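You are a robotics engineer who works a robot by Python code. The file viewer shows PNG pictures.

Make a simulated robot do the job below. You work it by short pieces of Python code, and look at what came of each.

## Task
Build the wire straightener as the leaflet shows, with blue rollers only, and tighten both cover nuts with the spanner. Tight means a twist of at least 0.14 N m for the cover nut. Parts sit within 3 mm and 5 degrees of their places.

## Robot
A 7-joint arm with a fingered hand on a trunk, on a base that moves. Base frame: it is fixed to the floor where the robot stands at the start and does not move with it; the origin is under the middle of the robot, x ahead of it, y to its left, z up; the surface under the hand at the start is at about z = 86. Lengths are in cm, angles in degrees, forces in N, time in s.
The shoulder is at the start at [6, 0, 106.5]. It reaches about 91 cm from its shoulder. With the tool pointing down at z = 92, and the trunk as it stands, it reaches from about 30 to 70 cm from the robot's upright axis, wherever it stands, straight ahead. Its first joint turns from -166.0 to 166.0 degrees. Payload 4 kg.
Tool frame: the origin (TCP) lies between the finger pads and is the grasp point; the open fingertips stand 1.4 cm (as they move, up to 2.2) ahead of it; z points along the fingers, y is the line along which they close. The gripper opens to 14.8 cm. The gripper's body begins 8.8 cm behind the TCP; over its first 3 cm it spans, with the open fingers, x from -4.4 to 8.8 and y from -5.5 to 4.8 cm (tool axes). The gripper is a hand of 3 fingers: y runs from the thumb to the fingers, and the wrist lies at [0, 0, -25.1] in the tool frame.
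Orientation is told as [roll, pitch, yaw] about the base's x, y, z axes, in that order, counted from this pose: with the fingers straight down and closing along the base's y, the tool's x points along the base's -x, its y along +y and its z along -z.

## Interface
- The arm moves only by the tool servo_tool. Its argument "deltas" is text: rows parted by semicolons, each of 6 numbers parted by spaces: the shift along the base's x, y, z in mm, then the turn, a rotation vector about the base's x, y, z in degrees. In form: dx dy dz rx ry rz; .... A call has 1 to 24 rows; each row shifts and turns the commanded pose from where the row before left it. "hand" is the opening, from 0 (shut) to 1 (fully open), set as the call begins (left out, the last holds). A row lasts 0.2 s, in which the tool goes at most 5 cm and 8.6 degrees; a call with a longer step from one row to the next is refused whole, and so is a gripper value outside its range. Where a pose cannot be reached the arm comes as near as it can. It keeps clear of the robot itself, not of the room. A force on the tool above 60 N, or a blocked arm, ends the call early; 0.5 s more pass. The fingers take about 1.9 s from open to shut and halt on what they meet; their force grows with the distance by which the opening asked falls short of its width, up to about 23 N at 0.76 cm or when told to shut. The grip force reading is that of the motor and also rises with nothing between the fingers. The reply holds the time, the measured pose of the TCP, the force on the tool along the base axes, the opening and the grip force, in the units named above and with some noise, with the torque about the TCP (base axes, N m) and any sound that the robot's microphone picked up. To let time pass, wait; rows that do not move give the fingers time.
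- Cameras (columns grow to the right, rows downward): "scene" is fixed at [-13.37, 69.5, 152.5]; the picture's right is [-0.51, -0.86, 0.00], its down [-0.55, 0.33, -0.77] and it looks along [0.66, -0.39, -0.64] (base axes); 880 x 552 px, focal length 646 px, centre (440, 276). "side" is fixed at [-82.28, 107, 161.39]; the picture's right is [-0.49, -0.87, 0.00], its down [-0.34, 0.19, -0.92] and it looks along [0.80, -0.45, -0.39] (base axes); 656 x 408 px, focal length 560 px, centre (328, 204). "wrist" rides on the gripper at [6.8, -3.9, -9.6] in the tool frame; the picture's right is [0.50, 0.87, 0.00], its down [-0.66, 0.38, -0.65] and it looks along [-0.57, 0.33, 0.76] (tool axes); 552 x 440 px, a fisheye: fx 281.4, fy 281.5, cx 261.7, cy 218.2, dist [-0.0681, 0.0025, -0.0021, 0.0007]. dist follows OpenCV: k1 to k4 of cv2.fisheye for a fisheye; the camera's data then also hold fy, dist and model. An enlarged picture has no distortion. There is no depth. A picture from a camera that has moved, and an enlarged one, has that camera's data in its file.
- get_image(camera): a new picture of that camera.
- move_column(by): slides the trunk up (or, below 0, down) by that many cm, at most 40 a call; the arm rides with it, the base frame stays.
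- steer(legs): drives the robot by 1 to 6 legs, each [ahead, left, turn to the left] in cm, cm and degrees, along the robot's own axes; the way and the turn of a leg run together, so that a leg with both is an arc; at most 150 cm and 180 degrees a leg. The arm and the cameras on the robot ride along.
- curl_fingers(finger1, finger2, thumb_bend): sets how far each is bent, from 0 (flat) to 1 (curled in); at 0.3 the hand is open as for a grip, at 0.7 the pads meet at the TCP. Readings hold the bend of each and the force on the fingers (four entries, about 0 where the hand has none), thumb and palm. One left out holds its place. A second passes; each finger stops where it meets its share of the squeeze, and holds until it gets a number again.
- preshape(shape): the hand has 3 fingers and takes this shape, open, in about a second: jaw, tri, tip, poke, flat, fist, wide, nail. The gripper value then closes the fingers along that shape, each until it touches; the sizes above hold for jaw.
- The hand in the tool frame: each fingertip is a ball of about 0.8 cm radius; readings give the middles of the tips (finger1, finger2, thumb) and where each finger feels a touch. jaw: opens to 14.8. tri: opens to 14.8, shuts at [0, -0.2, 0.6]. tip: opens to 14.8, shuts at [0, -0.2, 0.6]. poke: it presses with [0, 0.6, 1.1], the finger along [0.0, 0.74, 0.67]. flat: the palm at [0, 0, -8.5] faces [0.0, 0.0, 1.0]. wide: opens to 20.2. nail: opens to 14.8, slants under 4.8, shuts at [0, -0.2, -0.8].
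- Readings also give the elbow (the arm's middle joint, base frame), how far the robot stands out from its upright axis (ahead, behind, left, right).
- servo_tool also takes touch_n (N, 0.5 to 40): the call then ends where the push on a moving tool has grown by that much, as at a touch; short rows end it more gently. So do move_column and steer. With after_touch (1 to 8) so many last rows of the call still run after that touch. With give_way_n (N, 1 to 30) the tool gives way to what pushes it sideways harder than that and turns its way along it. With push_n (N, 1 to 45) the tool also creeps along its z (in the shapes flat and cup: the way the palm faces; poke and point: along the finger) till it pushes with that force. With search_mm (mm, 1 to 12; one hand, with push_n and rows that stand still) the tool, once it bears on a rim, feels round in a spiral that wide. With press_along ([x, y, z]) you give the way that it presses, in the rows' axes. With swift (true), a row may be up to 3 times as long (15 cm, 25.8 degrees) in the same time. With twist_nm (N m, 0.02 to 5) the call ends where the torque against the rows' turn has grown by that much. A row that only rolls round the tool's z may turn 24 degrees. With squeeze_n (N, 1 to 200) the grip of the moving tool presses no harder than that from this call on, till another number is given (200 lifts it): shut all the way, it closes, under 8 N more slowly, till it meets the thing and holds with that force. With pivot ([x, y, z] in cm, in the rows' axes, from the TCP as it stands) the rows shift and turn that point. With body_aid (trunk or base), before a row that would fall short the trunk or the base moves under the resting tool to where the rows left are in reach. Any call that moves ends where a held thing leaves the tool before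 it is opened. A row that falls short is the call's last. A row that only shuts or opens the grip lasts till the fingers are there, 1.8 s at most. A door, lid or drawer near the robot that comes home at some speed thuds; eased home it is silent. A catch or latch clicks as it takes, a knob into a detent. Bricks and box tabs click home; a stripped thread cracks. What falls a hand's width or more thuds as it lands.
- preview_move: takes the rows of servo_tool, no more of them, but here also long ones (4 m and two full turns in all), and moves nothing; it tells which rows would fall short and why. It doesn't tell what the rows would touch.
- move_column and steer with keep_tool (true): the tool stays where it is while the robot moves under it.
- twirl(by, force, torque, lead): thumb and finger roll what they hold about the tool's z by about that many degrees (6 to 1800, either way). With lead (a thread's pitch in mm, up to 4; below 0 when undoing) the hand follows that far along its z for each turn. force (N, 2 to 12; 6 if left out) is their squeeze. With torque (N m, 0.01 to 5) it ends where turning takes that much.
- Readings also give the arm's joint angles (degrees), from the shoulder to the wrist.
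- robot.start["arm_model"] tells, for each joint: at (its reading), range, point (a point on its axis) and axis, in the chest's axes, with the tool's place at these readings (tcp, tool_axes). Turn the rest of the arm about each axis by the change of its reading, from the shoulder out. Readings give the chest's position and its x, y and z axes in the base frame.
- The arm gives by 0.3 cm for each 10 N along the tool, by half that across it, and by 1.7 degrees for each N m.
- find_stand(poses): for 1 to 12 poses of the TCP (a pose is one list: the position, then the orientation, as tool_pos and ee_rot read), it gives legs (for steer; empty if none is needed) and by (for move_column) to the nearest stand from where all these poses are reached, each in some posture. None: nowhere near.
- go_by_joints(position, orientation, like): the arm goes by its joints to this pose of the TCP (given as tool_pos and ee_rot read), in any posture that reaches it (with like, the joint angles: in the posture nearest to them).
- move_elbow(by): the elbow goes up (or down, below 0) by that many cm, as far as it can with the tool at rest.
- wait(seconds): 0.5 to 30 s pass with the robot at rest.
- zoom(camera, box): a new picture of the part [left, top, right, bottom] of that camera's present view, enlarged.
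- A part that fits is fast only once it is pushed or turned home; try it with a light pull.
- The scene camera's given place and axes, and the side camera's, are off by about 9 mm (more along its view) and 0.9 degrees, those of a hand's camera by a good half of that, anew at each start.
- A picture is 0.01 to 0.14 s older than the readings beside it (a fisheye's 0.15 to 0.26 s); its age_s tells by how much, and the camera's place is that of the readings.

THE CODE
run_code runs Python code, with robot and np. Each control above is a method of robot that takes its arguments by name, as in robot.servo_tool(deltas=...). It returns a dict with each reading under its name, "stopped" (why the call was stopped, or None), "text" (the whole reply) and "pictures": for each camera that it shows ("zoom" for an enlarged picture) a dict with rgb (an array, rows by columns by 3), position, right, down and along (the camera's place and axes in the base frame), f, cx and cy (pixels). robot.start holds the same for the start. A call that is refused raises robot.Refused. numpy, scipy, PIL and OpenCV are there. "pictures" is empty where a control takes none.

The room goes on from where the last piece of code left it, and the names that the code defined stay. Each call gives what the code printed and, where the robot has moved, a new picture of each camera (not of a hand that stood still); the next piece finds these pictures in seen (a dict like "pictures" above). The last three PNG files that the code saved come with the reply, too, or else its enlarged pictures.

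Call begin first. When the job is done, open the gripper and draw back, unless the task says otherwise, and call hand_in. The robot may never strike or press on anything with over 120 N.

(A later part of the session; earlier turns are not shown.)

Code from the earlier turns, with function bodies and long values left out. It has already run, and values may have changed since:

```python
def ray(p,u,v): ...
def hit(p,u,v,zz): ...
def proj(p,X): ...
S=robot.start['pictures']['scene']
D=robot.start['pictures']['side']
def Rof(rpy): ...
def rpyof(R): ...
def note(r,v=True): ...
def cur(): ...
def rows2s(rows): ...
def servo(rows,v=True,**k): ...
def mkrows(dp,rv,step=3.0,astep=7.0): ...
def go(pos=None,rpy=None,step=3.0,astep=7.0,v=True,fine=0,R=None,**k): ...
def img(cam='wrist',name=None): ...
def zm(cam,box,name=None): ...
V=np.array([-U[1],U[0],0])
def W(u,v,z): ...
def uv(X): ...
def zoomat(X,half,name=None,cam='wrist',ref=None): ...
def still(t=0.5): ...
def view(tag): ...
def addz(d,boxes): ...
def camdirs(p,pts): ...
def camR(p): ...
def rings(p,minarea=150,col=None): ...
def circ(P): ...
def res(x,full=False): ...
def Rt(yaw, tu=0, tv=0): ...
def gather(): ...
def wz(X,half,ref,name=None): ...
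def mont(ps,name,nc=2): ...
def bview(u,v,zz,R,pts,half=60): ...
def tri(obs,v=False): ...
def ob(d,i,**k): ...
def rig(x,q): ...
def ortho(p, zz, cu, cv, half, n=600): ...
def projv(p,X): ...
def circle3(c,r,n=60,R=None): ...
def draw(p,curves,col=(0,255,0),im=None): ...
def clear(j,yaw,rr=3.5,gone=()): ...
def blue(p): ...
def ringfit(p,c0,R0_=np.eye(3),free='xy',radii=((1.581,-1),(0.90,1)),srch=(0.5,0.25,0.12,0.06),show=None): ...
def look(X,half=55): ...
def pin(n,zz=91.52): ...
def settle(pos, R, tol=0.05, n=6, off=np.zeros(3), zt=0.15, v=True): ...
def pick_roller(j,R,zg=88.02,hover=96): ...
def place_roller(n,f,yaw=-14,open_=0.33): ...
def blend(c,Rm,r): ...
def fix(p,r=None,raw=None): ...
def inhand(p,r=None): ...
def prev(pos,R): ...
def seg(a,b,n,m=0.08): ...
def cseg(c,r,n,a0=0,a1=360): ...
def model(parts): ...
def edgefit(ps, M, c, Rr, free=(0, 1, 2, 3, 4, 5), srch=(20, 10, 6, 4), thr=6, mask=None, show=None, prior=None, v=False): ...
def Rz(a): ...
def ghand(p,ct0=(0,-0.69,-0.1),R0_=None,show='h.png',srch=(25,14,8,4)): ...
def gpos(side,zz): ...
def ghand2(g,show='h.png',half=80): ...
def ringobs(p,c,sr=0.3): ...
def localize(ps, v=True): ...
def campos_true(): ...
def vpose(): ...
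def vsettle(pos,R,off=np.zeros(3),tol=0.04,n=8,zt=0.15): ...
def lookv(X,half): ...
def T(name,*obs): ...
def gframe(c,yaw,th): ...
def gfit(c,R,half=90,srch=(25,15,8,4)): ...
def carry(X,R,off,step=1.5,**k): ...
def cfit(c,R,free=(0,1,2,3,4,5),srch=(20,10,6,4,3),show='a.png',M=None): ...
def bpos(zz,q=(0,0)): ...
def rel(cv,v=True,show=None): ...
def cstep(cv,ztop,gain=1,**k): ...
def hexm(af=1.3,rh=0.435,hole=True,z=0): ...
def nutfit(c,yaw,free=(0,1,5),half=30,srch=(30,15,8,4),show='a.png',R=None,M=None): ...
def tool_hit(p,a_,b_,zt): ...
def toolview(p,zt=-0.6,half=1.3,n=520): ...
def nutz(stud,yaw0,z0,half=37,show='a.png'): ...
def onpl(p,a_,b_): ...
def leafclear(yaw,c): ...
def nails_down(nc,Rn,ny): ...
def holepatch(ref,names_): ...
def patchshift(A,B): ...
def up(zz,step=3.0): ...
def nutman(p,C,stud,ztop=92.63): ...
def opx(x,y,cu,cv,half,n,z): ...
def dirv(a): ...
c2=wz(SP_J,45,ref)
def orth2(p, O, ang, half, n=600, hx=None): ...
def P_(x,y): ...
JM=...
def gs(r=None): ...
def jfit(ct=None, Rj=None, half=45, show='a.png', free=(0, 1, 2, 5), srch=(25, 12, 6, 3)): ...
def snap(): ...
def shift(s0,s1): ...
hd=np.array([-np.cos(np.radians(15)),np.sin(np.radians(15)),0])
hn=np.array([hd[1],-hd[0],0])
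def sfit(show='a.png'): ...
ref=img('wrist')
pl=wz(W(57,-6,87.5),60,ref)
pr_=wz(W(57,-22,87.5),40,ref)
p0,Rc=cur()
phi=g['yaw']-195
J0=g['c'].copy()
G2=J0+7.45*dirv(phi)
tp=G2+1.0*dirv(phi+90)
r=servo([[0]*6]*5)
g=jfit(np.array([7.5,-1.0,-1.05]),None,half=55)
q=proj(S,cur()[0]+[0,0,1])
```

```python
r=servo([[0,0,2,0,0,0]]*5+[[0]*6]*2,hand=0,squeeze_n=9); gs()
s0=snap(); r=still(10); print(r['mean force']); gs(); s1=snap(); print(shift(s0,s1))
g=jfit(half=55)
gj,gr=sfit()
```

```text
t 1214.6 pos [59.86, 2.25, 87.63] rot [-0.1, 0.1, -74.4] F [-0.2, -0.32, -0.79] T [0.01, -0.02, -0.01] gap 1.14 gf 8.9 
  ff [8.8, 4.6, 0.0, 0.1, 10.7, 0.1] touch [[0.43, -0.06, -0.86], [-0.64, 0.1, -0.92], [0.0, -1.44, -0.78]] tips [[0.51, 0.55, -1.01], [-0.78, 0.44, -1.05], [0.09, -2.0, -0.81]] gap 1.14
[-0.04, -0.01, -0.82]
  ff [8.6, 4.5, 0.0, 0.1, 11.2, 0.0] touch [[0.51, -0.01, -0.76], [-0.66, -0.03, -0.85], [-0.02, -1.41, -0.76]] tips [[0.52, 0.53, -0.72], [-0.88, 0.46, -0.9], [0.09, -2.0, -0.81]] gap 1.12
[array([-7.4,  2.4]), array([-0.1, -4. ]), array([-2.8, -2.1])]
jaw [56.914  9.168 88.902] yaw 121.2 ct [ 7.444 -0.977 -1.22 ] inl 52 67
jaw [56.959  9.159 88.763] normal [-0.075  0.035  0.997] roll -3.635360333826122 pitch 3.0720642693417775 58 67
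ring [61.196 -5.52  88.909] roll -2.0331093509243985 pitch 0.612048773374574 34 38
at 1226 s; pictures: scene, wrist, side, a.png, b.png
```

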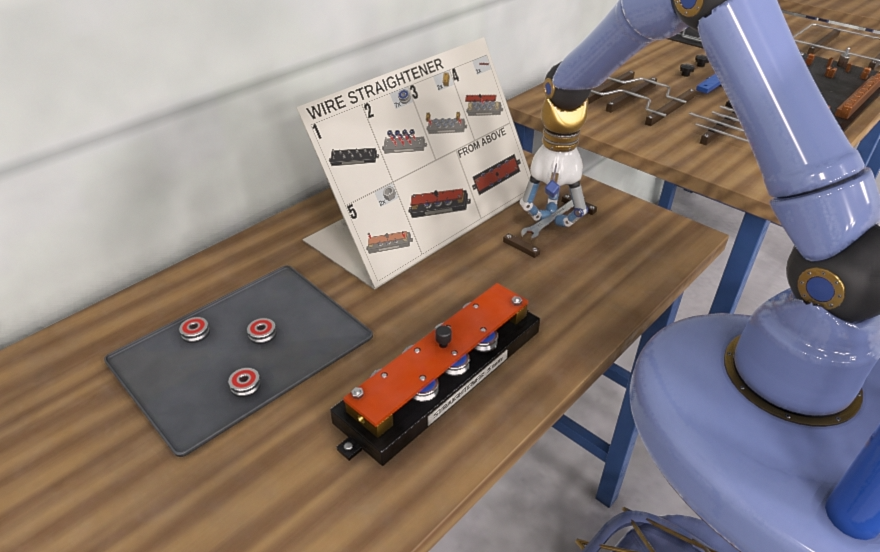

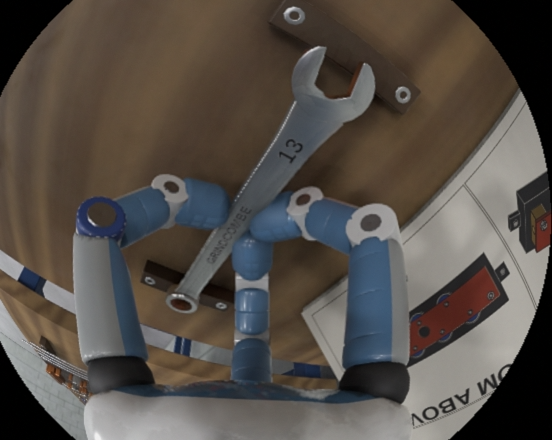

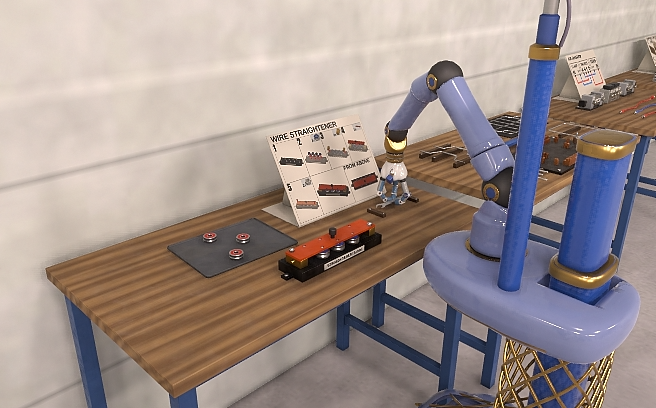

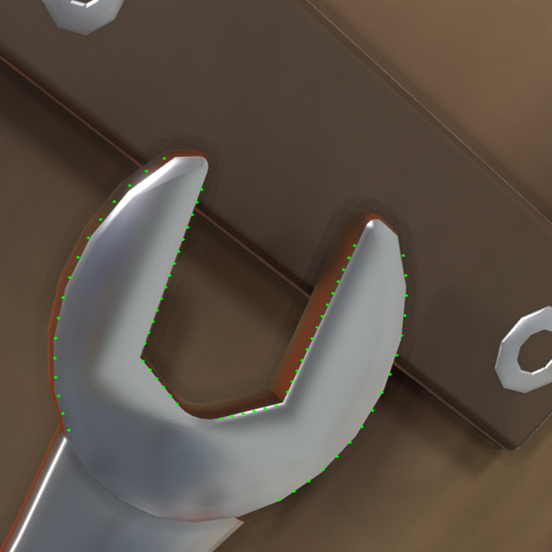

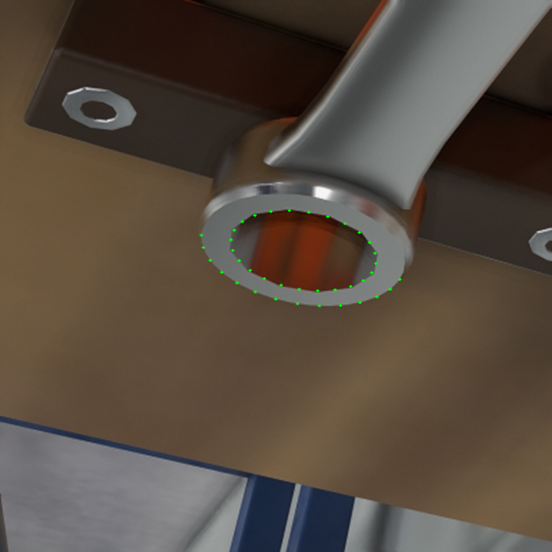

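```python
s0=snap(); r=still(10); gs(); s1=snap(); print(shift(s0,s1)); r=still(10); gs(); s2=snap(); print(shift(s1,s2))
gj0=edgefit(c2,JM,np.array([54.53,-10.35,86.66]),Rz(-30.3),free=(0,1,2,3,4,5),srch=(12,6,3,2),thr=10)
print('level ref: roll',np.degrees(np.arcsin((gj0['R']@hn)[2])),'pitch',np.degrees(np.arcsin((gj0['R']@hd)[2])),gj0['c'])
gj,gr=sfit()
mont(s0+s2,'a.png',3)
```

```text
ff [8.5, 4.6, 0.0, 0.1, 10.9, 0.0] touch [[0.44, -0.03, -0.82], [-0.7, -0.07, -0.84], [0.01, -1.5, -0.74]] tips [[0.51, 0.47, -0.8], [-0.87, 0.44, -0.89], [0.09, -2.0, -0.81]] gap 1.11
[array([-0. ,  0.4]), array([-0.3, -0.5]), array([-0.2,  0.1])]
  ff [8.8, 4.8, 0.0, 0.0, 11.7, 0.0] touch [[0.51, 0.01, -0.8], [-0.71, 0.04, -0.9], [-0.03, -1.4, -0.91]] tips [[0.54, 0.54, -0.78], [-0.84, 0.5, -1.08], [0.09, -2.0, -0.81]] gap 1.16
[array([ 0.6, -0.4]), array([-0.4, -0.7]), array([ 0.2, -0.1])]
level ref: roll -6.358467715973048 pitch 3.4338282915124534 [ 54.523 -10.392  86.456]
jaw [57.03   9.155 88.512] normal [-0.115 -0.005  0.993] roll -6.450626041455649 pitch 1.4764333598449972 63 67
ring [61.177 -5.493 89.032] roll -1.7670093443118235 pitch 1.3177259184322958 35 38
at 1246 s; pictures: scene, wrist, side, b.png, a.png
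```

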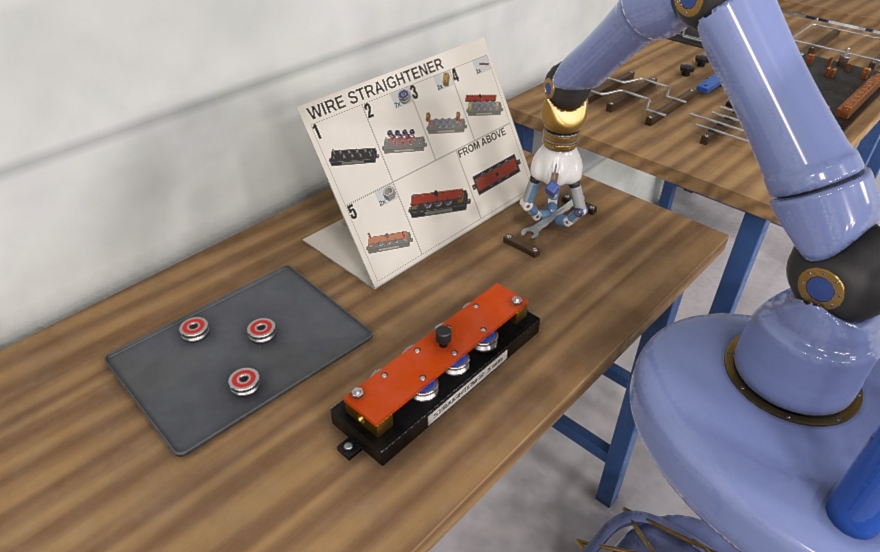

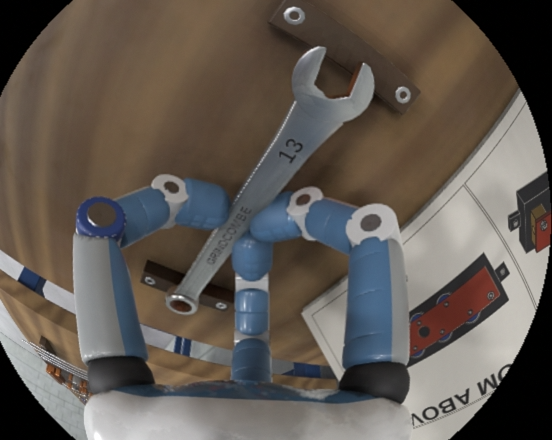

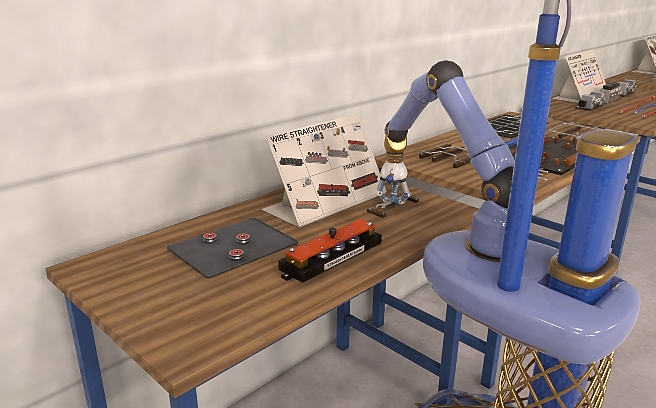

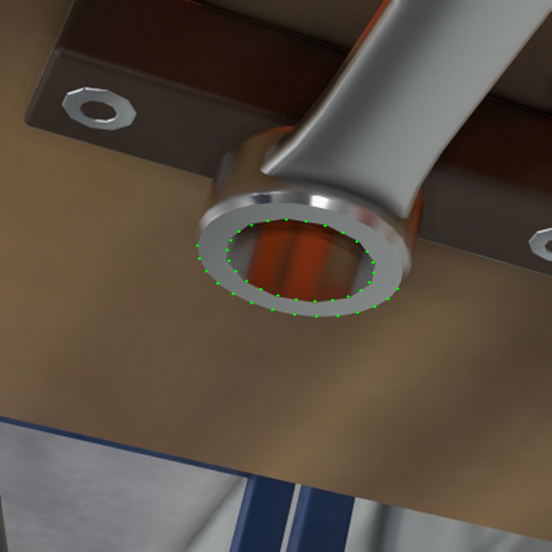

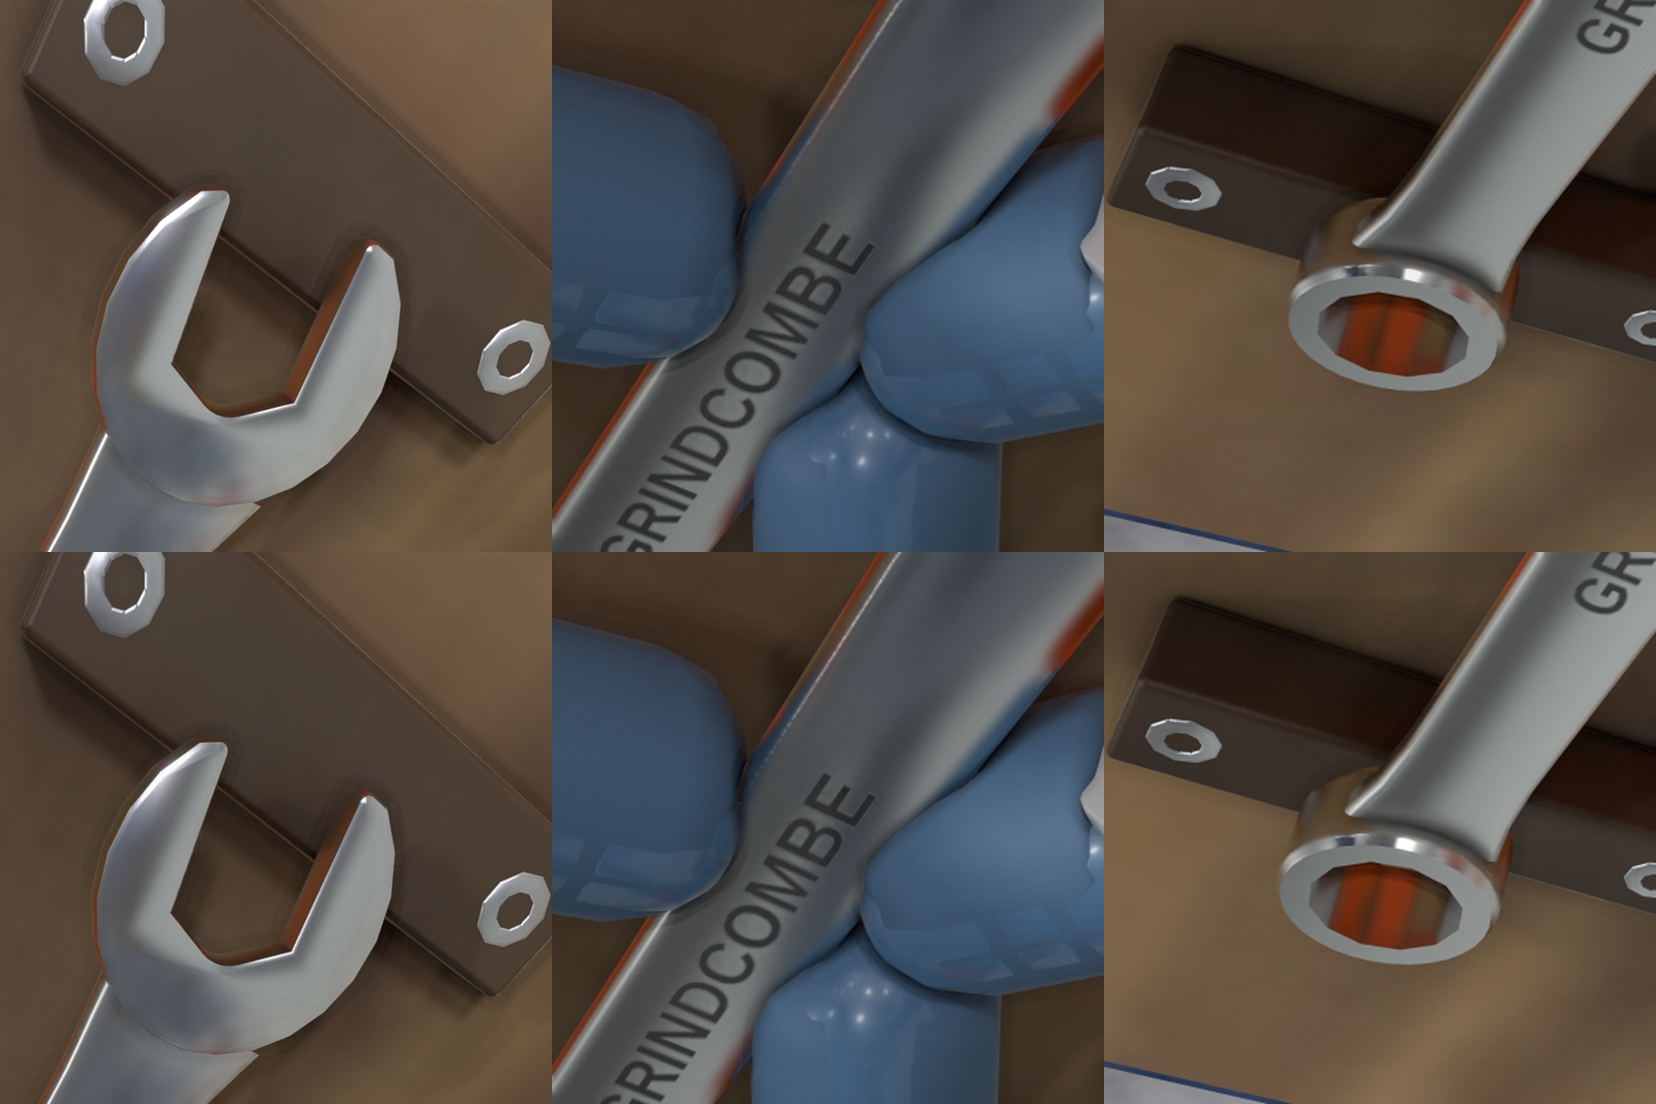

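```python
settle(np.array([59.99,2.25,87.25]),Rt(-74.4),tol=0.05,zt=0.1)
r=servo([[0,0,-0.6,0,0,0]]*9+[[0]*6]*2); gs()
ref=img('wrist')
pl=wz(W(57,-6,87.5),60,ref); pr_=wz(W(57,-22,87.5),40,ref)
mont([ortho(pl,87.2,57,-6,3,600),ortho(pr_,87.2,57,-22.4,3,600)],'c.png',2)
```

```text
settled err [-0.03 -0.05  0.01] rot [-0.1, 0.1, -74.4] n 5
t 1251.4 pos [60.03, 2.17, 86.75] rot [-0.1, 0.1, -74.4] F [-0.05, -0.06, -0.83] T [0.0, 0.0, -0.01] gap 1.15 gf 8.8 
  ff [8.8, 4.2, 0.1, 0.0, 10.8, 0.1] touch [[0.34, -0.03, -0.75], [-0.66, 0.06, -0.93], [0.02, -1.47, -0.86]] tips [[0.62, 0.48, -0.96], [-0.85, 0.46, -0.85], [0.09, -2.0, -0.81]] gap 1.15
at 1251 s; pictures: scene, wrist, side, c.png
```

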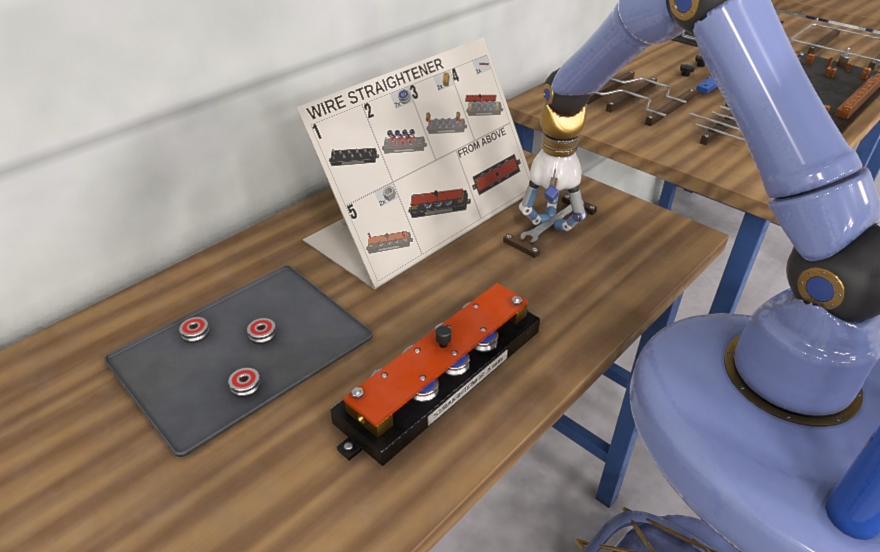

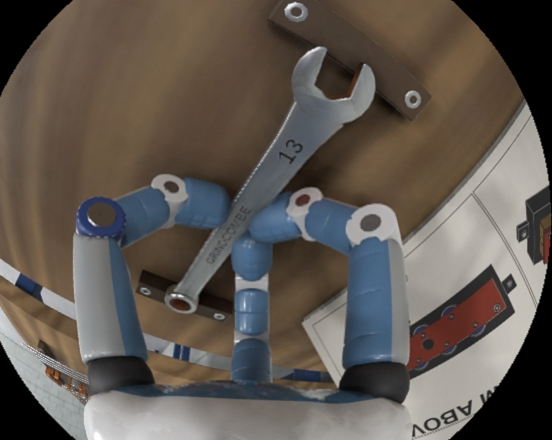

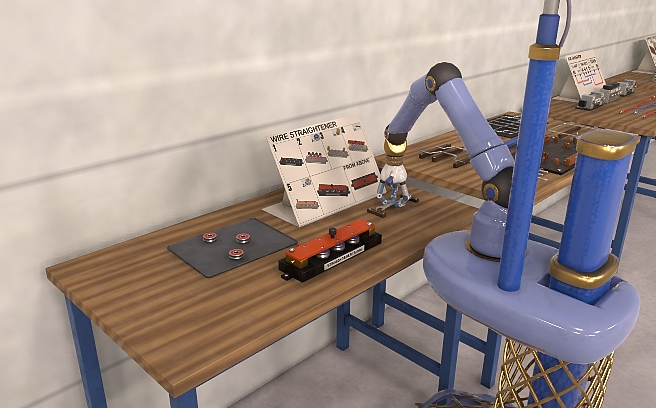

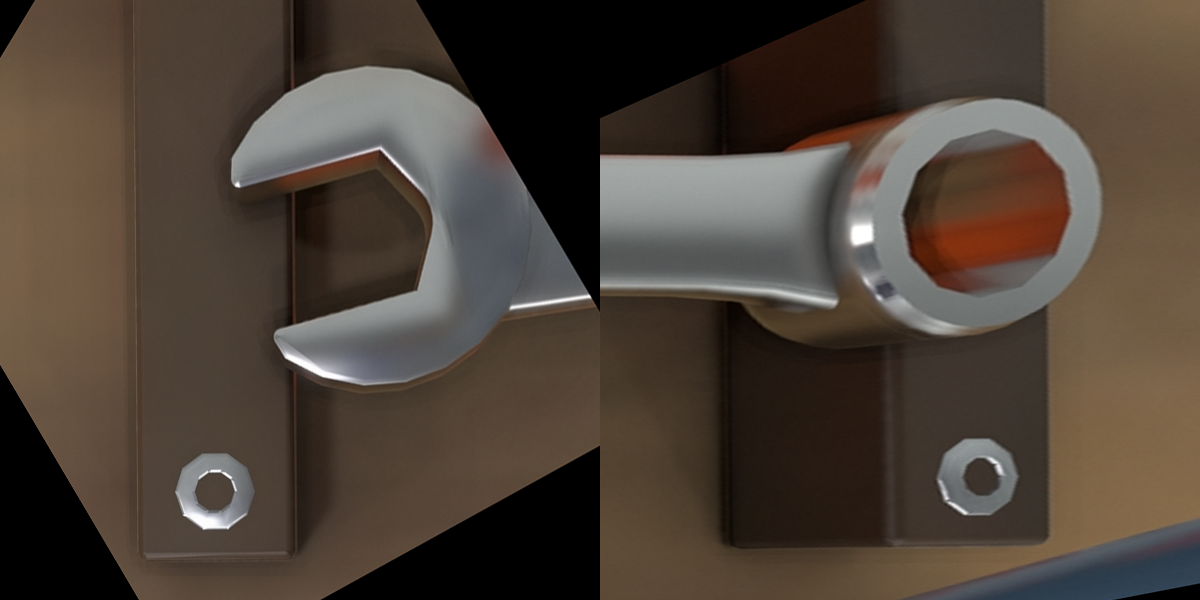

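```python
d=0.19*V
r=servo([[d[0]*5,d[1]*5,0,0,0,0]]*2+[[0]*6]*2)
r=servo([[0,0,-0.6,0,0,0]]*2+[[0]*6]*2); gs()
ref=img('wrist')
pl=wz(W(57,-6,87.5),60,ref); pr_=wz(W(57,-22,87.5),40,ref)
mont([ortho(pl,87.2,57,-6,3,600),ortho(pr_,87.2,57,-22.4,3,600)],'c.png',2)
```

```text
t 1252.3 pos [60.01, 2.24, 86.62] rot [-0.1, 0.1, -74.4] F [0.42, 0.09, 0.13] T [-0.01, 0.0, 0.01] gap 1.15 gf 9.0 
t 1253.3 pos [59.92, 2.26, 86.61] rot [-0.2, 0.1, -74.4] F [0.1, 0.07, 2.13] T [-0.02, 0.02, 0.01] gap 1.16 gf 9.5 
  ff [9.1, 4.5, 0.0, 0.0, 11.3, 0.0] touch [[0.33, 0.0, -0.85], [-0.65, 0.0, -0.97], [0.07, -1.45, -0.75]] tips [[0.62, 0.48, -0.96], [-0.85, 0.46, -0.85], [0.09, -2.0, -0.81]] gap 1.16
at 1253 s; pictures: scene, wrist, side, c.png
```

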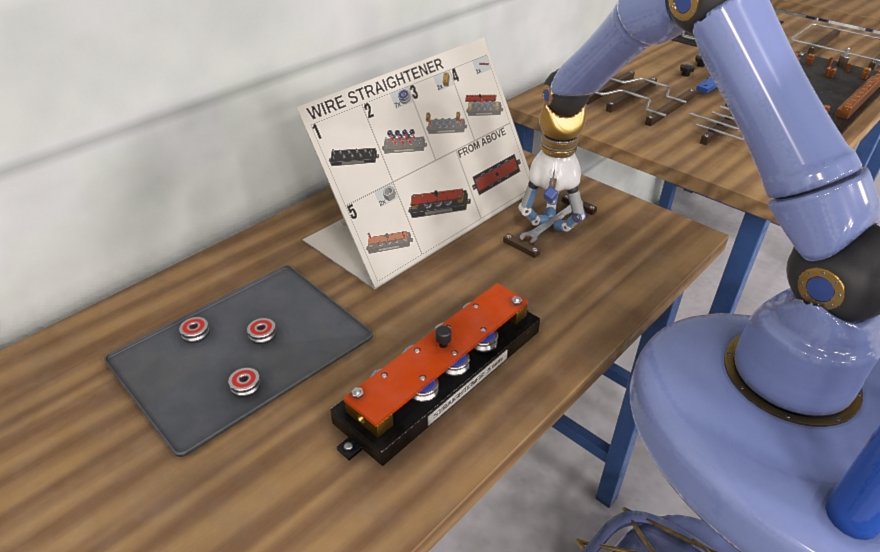

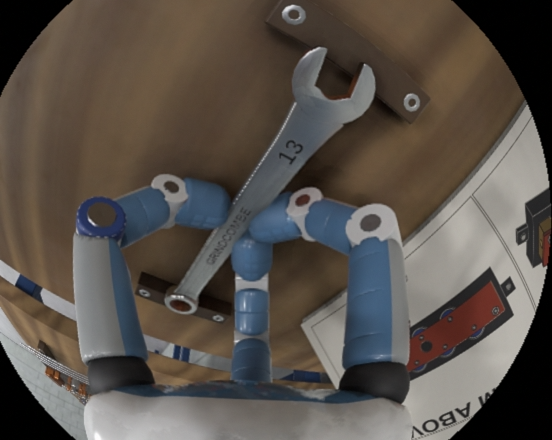

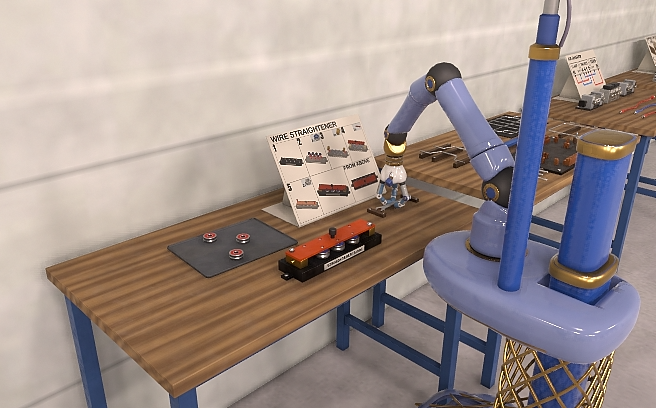

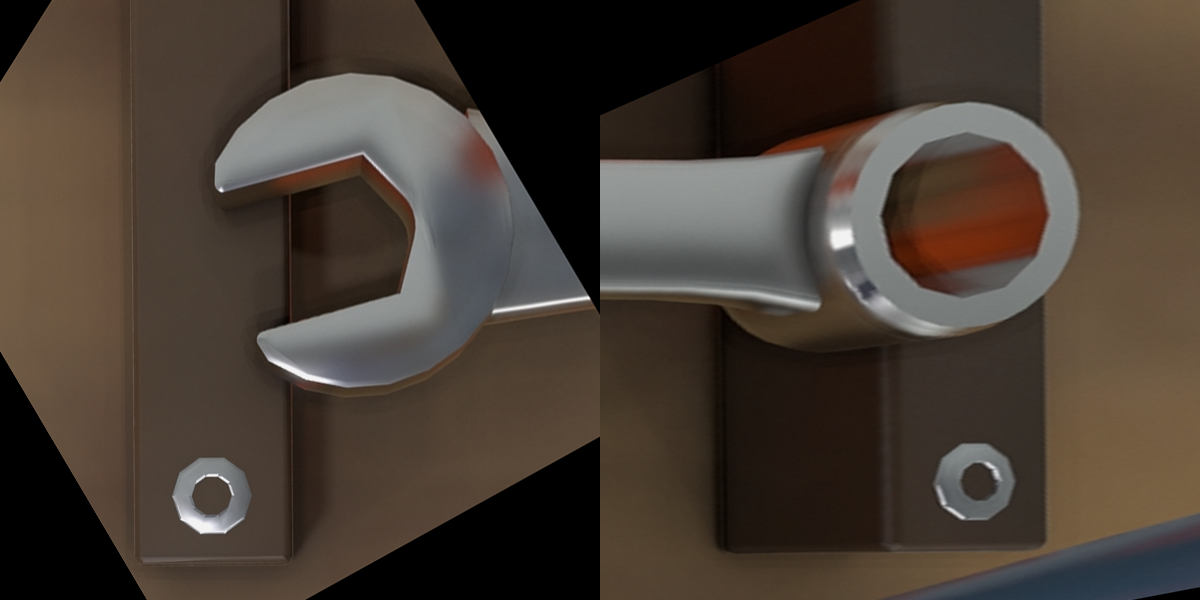

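```python
r=servo([[0]*6]*5,hand=0.3); gs()
p0,Rc=cur()
g=jfit(np.array([7.45,-0.95,-1.15]),None,half=55); J0=g['c'].copy(); phi=g['yaw']-195; print(phi,uv(J0))
up(91.5,step=1.0)
for k in range(2):
    r=note(robot.curl_fingers(finger1=0.555,finger2=0.555,thumb_bend=0.58),False); print(r['bend'],r['fingertips'])
r=still(1); print(r['bend'],r['fingertips'])
r=still(1); print(r['bend'],r['fingertips'])
```

```text
t 1255.5 pos [59.92, 2.27, 86.56] rot [-0.1, 0.1, -74.4] F [0.18, 0.03, 0.56] T [-0.02, -0.02, 0.02] gap 4.66 gf 0.0 
  ff [0.0, 0.0, 0.0, 0.0, 0.0, 0.1] touch None tips [[2.64, 1.52, -0.79], [-2.62, 1.51, -0.84], [-0.08, -3.03, -0.8]] gap 4.66
jaw [57.023  9.17  87.738] yaw 121.1 ct [ 7.406 -0.97  -1.185] inl 60 61
-73.93111634218012 [57.4   -6.403 87.738]
[0.66, 0.66, 0.57] [[1.98, 1.06, -0.45], [-2.01, 1.23, -0.55], [0.05, -1.98, -0.79]]
[0.59, 0.59, 0.56] [[2.66, 1.53, 0.23], [-2.61, 1.49, 0.22], [0.03, -2.04, -0.57]]
[0.55, 0.55, 0.57] [[3.08, 1.81, 0.52], [-3.14, 1.75, 0.58], [-0.01, -2.68, 0.3]]
[0.55, 0.55, 0.57] [[3.08, 1.81, 0.52], [-3.14, 1.75, 0.58], [-0.03, -3.17, 0.51]]
at 1262 s; pictures: scene, wrist, side, a.png
```

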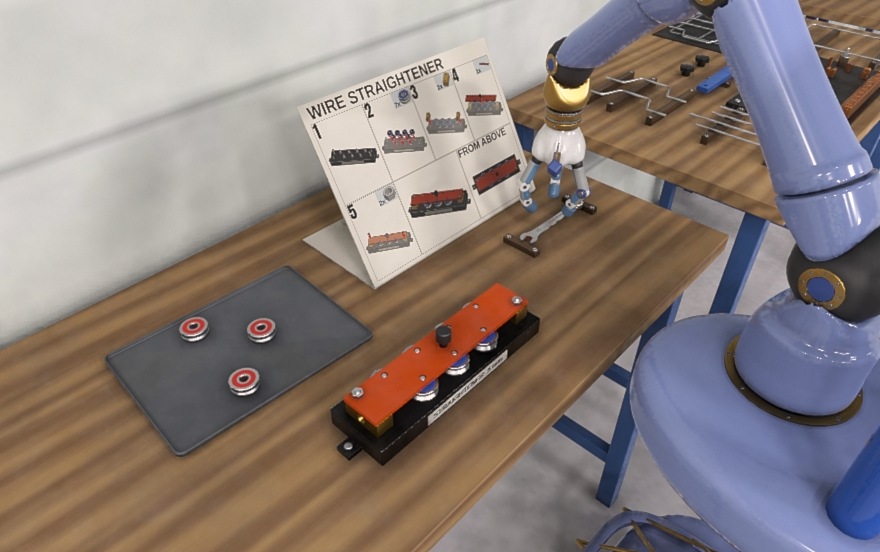

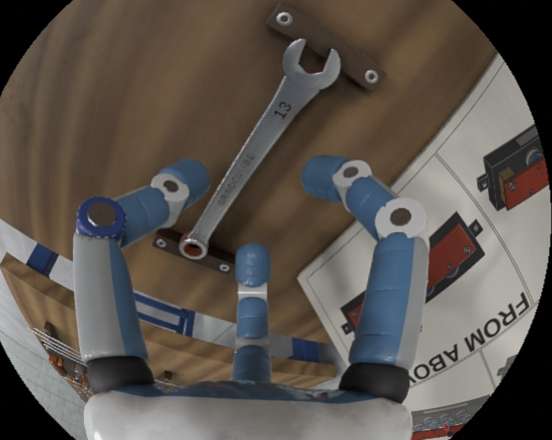

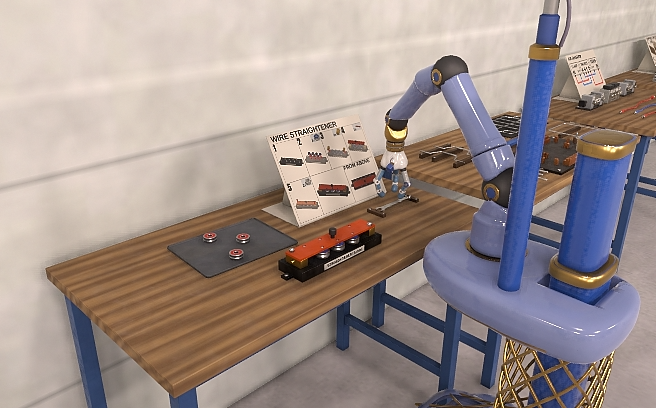

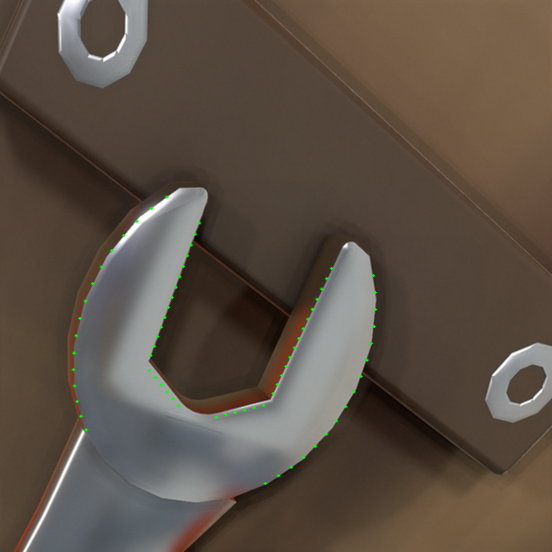

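```python
G2=J0+7.4*dirv(phi); Rg=Rt(phi)
tp=G2+0.4*dirv(phi+90)
settle(np.r_[tp[:2],89.8],Rg,tol=0.1,v=False)
settle(np.r_[tp[:2],88.14],Rg,tol=0.1,zt=0.06); gs()
tp=G2-0.12*dirv(phi+90)
settle(np.r_[tp[:2],88.14],Rg,tol=0.06,zt=0.05); gs()
r=note(robot.curl_fingers(finger1=0.585,finger2=0.585,thumb_bend=0.63)); gs()
r=still(1.5); gs(); print(r['bend'])
zm('wrist',[180,130,330,280],'c.png');
q=proj(S,cur()[0]+[0,0,0]); zm('scene',[q[0]-38,q[1]-16,q[0]+38,q[1]+32],'b.png');
```

```text
settled err [-0.054 -0.081  0.02 ] rot [0.2, -0.1, -73.9] n 2
  ff [0.0, 0.1, 0.0, 0.0, 0.0, 0.0] touch None tips [[3.08, 1.81, 0.52], [-3.14, 1.75, 0.58], [-0.03, -3.17, 0.51]] gap 4.33
settled err [-0.024 -0.024  0.01 ] rot [0.3, -0.2, -73.9] n 1
  ff [0.1, 0.0, 0.1, 0.0, 0.1, 0.0] touch None tips [[3.08, 1.81, 0.52], [-3.14, 1.75, 0.58], [-0.03, -3.17, 0.51]] gap 4.33
t 1266.8 pos [58.97, 2.04, 88.11] rot [0.2, -0.1, -73.9] F [0.28, 0.2, 0.16] T [-0.03, 0.02, 0.01] gap 3.02 gf 0.1 
  ff [0.2, 0.0, 0.1, 0.0, 0.0, 0.1] touch None tips [[2.6, 1.54, 0.58], [-2.6, 1.48, 0.65], [0.04, -2.1, 0.65]] gap 3.02
  ff [0.2, 0.0, 0.0, 0.1, 0.1, 0.1] touch None tips [[2.6, 1.54, 0.58], [-2.6, 1.48, 0.65], [0.04, -2.1, 0.65]] gap 2.96
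[0.58, 0.58, 0.63]
at 1268 s; pictures: scene, wrist, side, c.png, b.png
```

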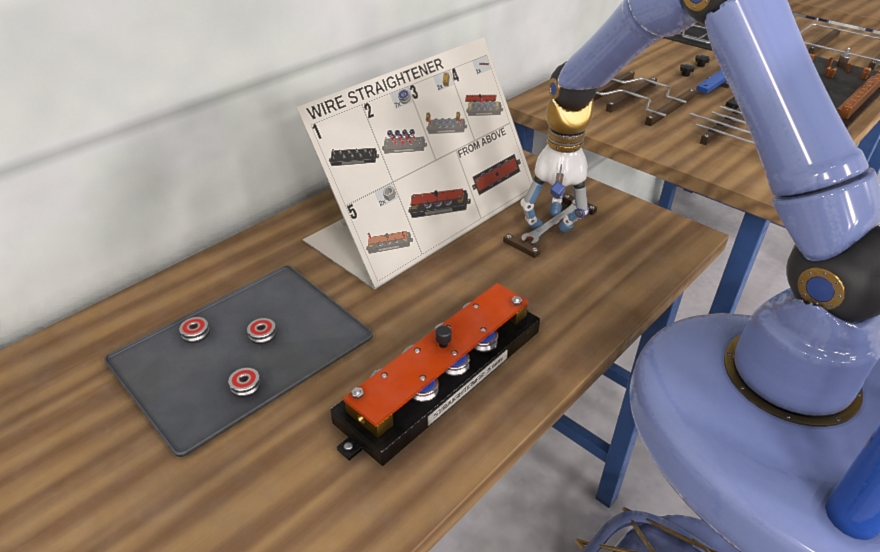

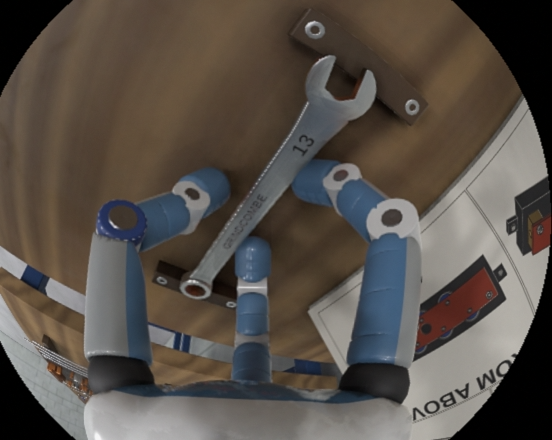

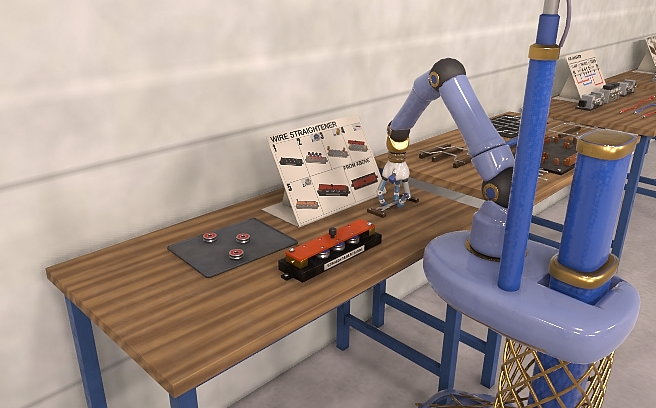

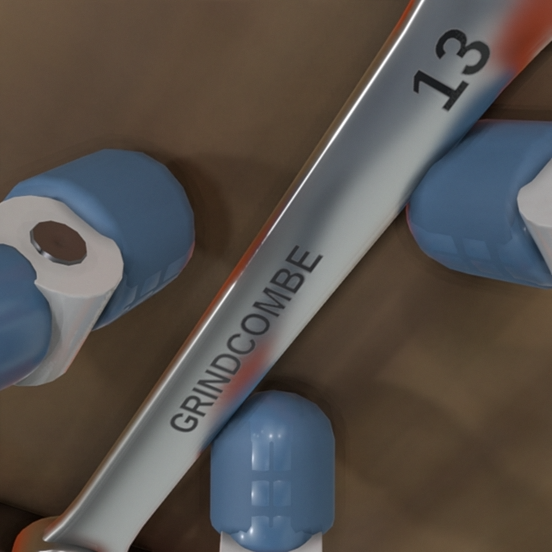

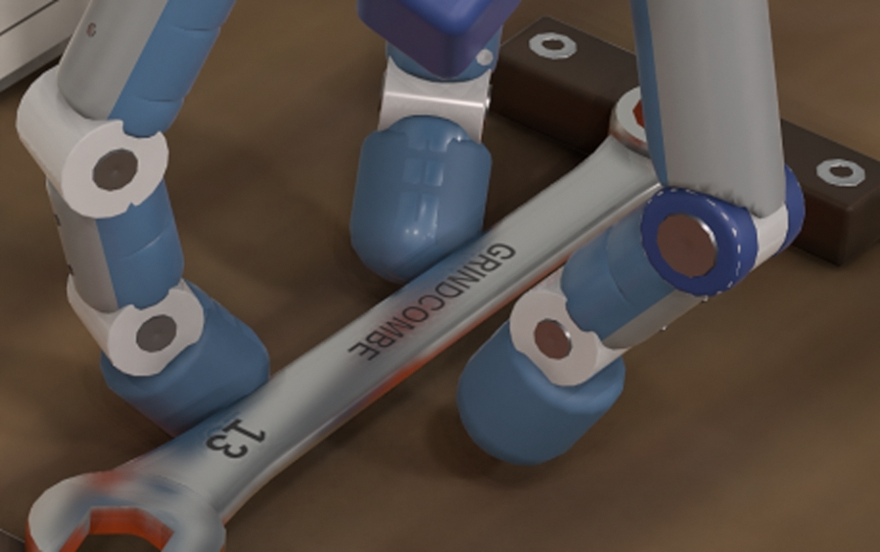

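```python
for b in (0.675,0.70,0.73):
    r=note(robot.curl_fingers(thumb_bend=b)); gs(); r=still(1.0); gs(); print(r['bend'])
    if r['finger forces'][4]>7: break
zm('wrist',[180,130,330,280],'c.png');
q=proj(S,cur()[0]+[0,0,0]); zm('scene',[q[0]-38,q[1]-16,q[0]+38,q[1]+32],'b.png');
```

```text
t 1269.4 pos [58.96, 2.04, 88.11] rot [0.2, -0.1, -73.9] F [0.09, 0.02, -0.01] T [-0.01, -0.01, -0.01] gap 2.43 gf 0.3 
  ff [0.3, 0.0, 0.0, 0.1, 0.5, 0.0] touch [None, None, [0.02, -0.56, 0.54]] tips [[2.6, 1.54, 0.58], [-2.6, 1.48, 0.65], [-0.01, -1.36, 0.6]] gap 2.43
  ff [0.2, 0.0, 0.0, 0.1, 0.1, 0.0] touch None tips [[2.6, 1.54, 0.58], [-2.6, 1.48, 0.65], [-0.01, -1.36, 0.6]] gap 2.44
[0.58, 0.58, 0.67]
t 1271.5 pos [58.95, 2.04, 88.16] rot [0.2, -0.1, -73.9] F [-0.62, -0.01, 0.88] T [0.01, -0.01, 0.01] gap 2.13 gf 6.9 
  ff [3.4, 3.1, 0.1, 0.0, 6.9, 0.0] touch [[2.7, 1.04, 0.75], [-2.62, 0.89, 0.6], [0.04, -0.3, 0.69]] tips [[2.6, 1.57, 0.77], [-2.59, 1.55, 0.72], [-0.07, -0.86, 0.67]] gap 2.13
  ff [3.1, 3.2, 0.0, 0.1, 6.6, 0.0] touch [[2.69, 0.94, 0.63], [-2.73, 0.89, 0.62], [0.01, -0.44, 0.69]] tips [[2.69, 1.5, 0.66], [-2.71, 1.45, 0.58], [-0.01, -1.02, 0.68]] gap 2.22
[0.58, 0.58, 0.7]
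t 1273.8 pos [58.97, 2.04, 88.11] rot [0.2, -0.1, -73.9] F [-0.19, -0.24, 0.19] T [0.01, 0.01, 0.04] gap 2.11 gf 0.0 
  ff [0.0, 0.0, 0.0, 0.0, 0.0, 0.0] touch None tips [[2.77, 1.69, 0.64], [-2.78, 1.56, 0.58], [0.02, -0.68, 0.53]] gap 2.11
  ff [0.3, 0.1, 0.0, 0.1, 0.6, 0.0] touch [None, None, [0.02, 0.37, 0.42]] tips [[2.68, 1.58, 0.67], [-2.56, 1.56, 0.61], [0.0, -0.26, 0.42]] gap 1.79
[0.58, 0.58, 0.71]
at 1275 s; pictures: scene, wrist, side, c.png, b.png
```

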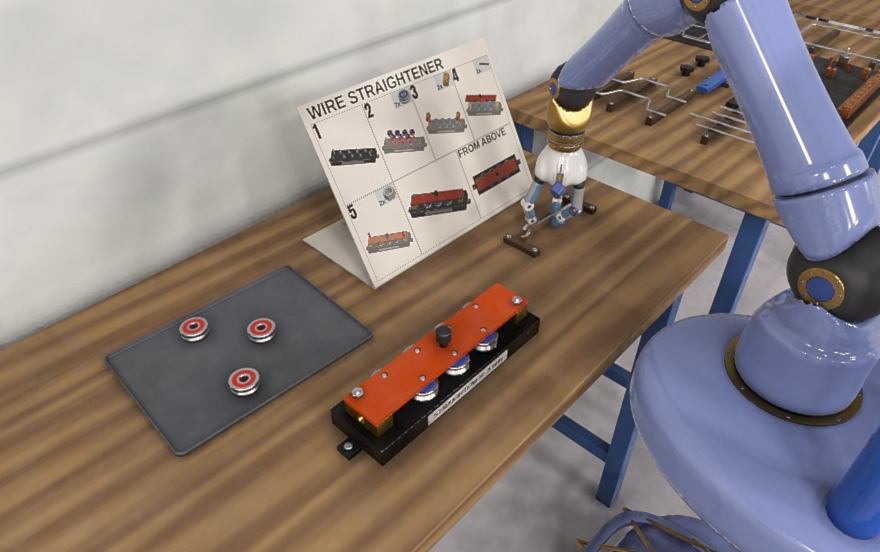

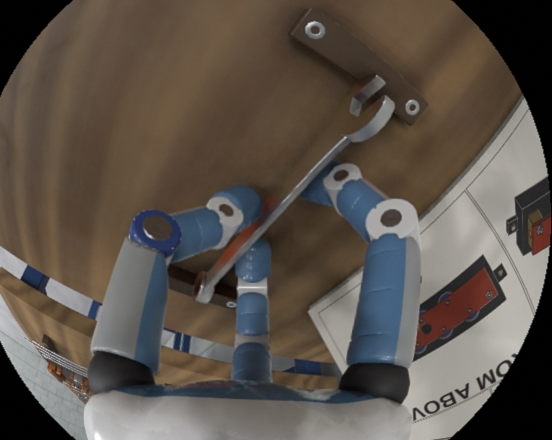

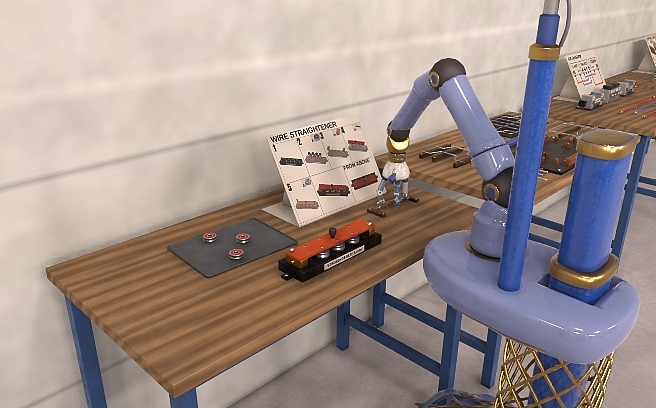

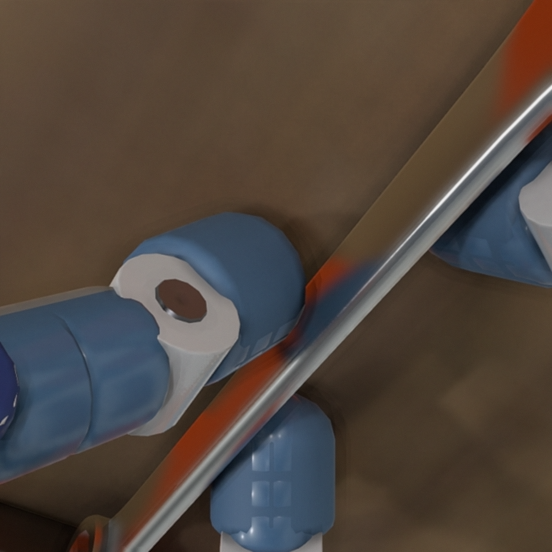

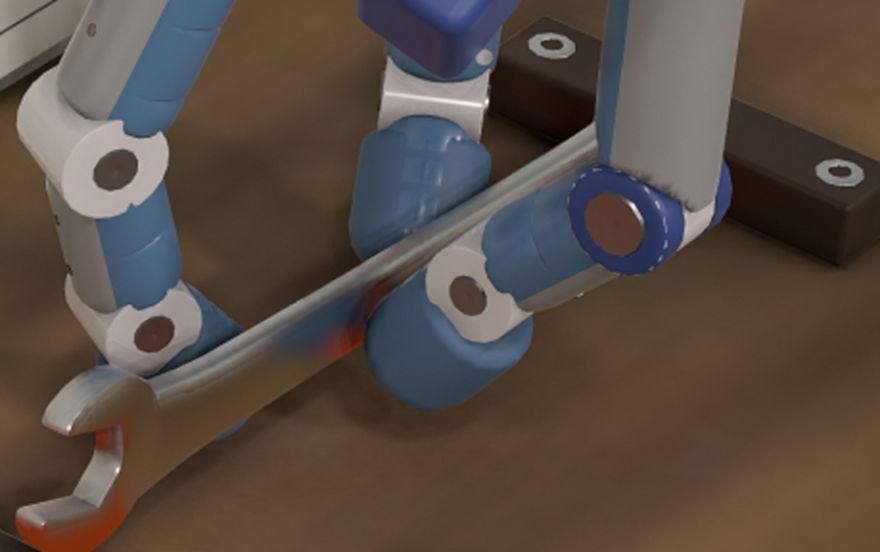

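```python
ref=img('wrist'); f=fix(ref)
w1=fix(zm('wrist',[325,60,415,150])); w2=fix(zm('wrist',[168,250,242,324]))
mont([w1['rgb'],w2['rgb']],'a.png',2)
q=proj(S,W(57.5,-14.3,87.5)); sS=zm('scene',[q[0]-60,q[1]-25,q[0]+60,q[1]+50],'b.png')
q=proj(D,W(57.5,-14.3,87.5)); sD=zm('side',[q[0]-42,q[1]-22,q[0]+42,q[1]+30],'c.png'); gs()
```

```text
ff [0.3, 0.1, 0.0, 0.1, 0.6, 0.0] touch [None, None, [0.02, 0.37, 0.42]] tips [[2.68, 1.58, 0.67], [-2.56, 1.56, 0.61], [0.0, -0.26, 0.42]] gap 1.79
at 1275 s; pictures: a.png, b.png, c.png
```

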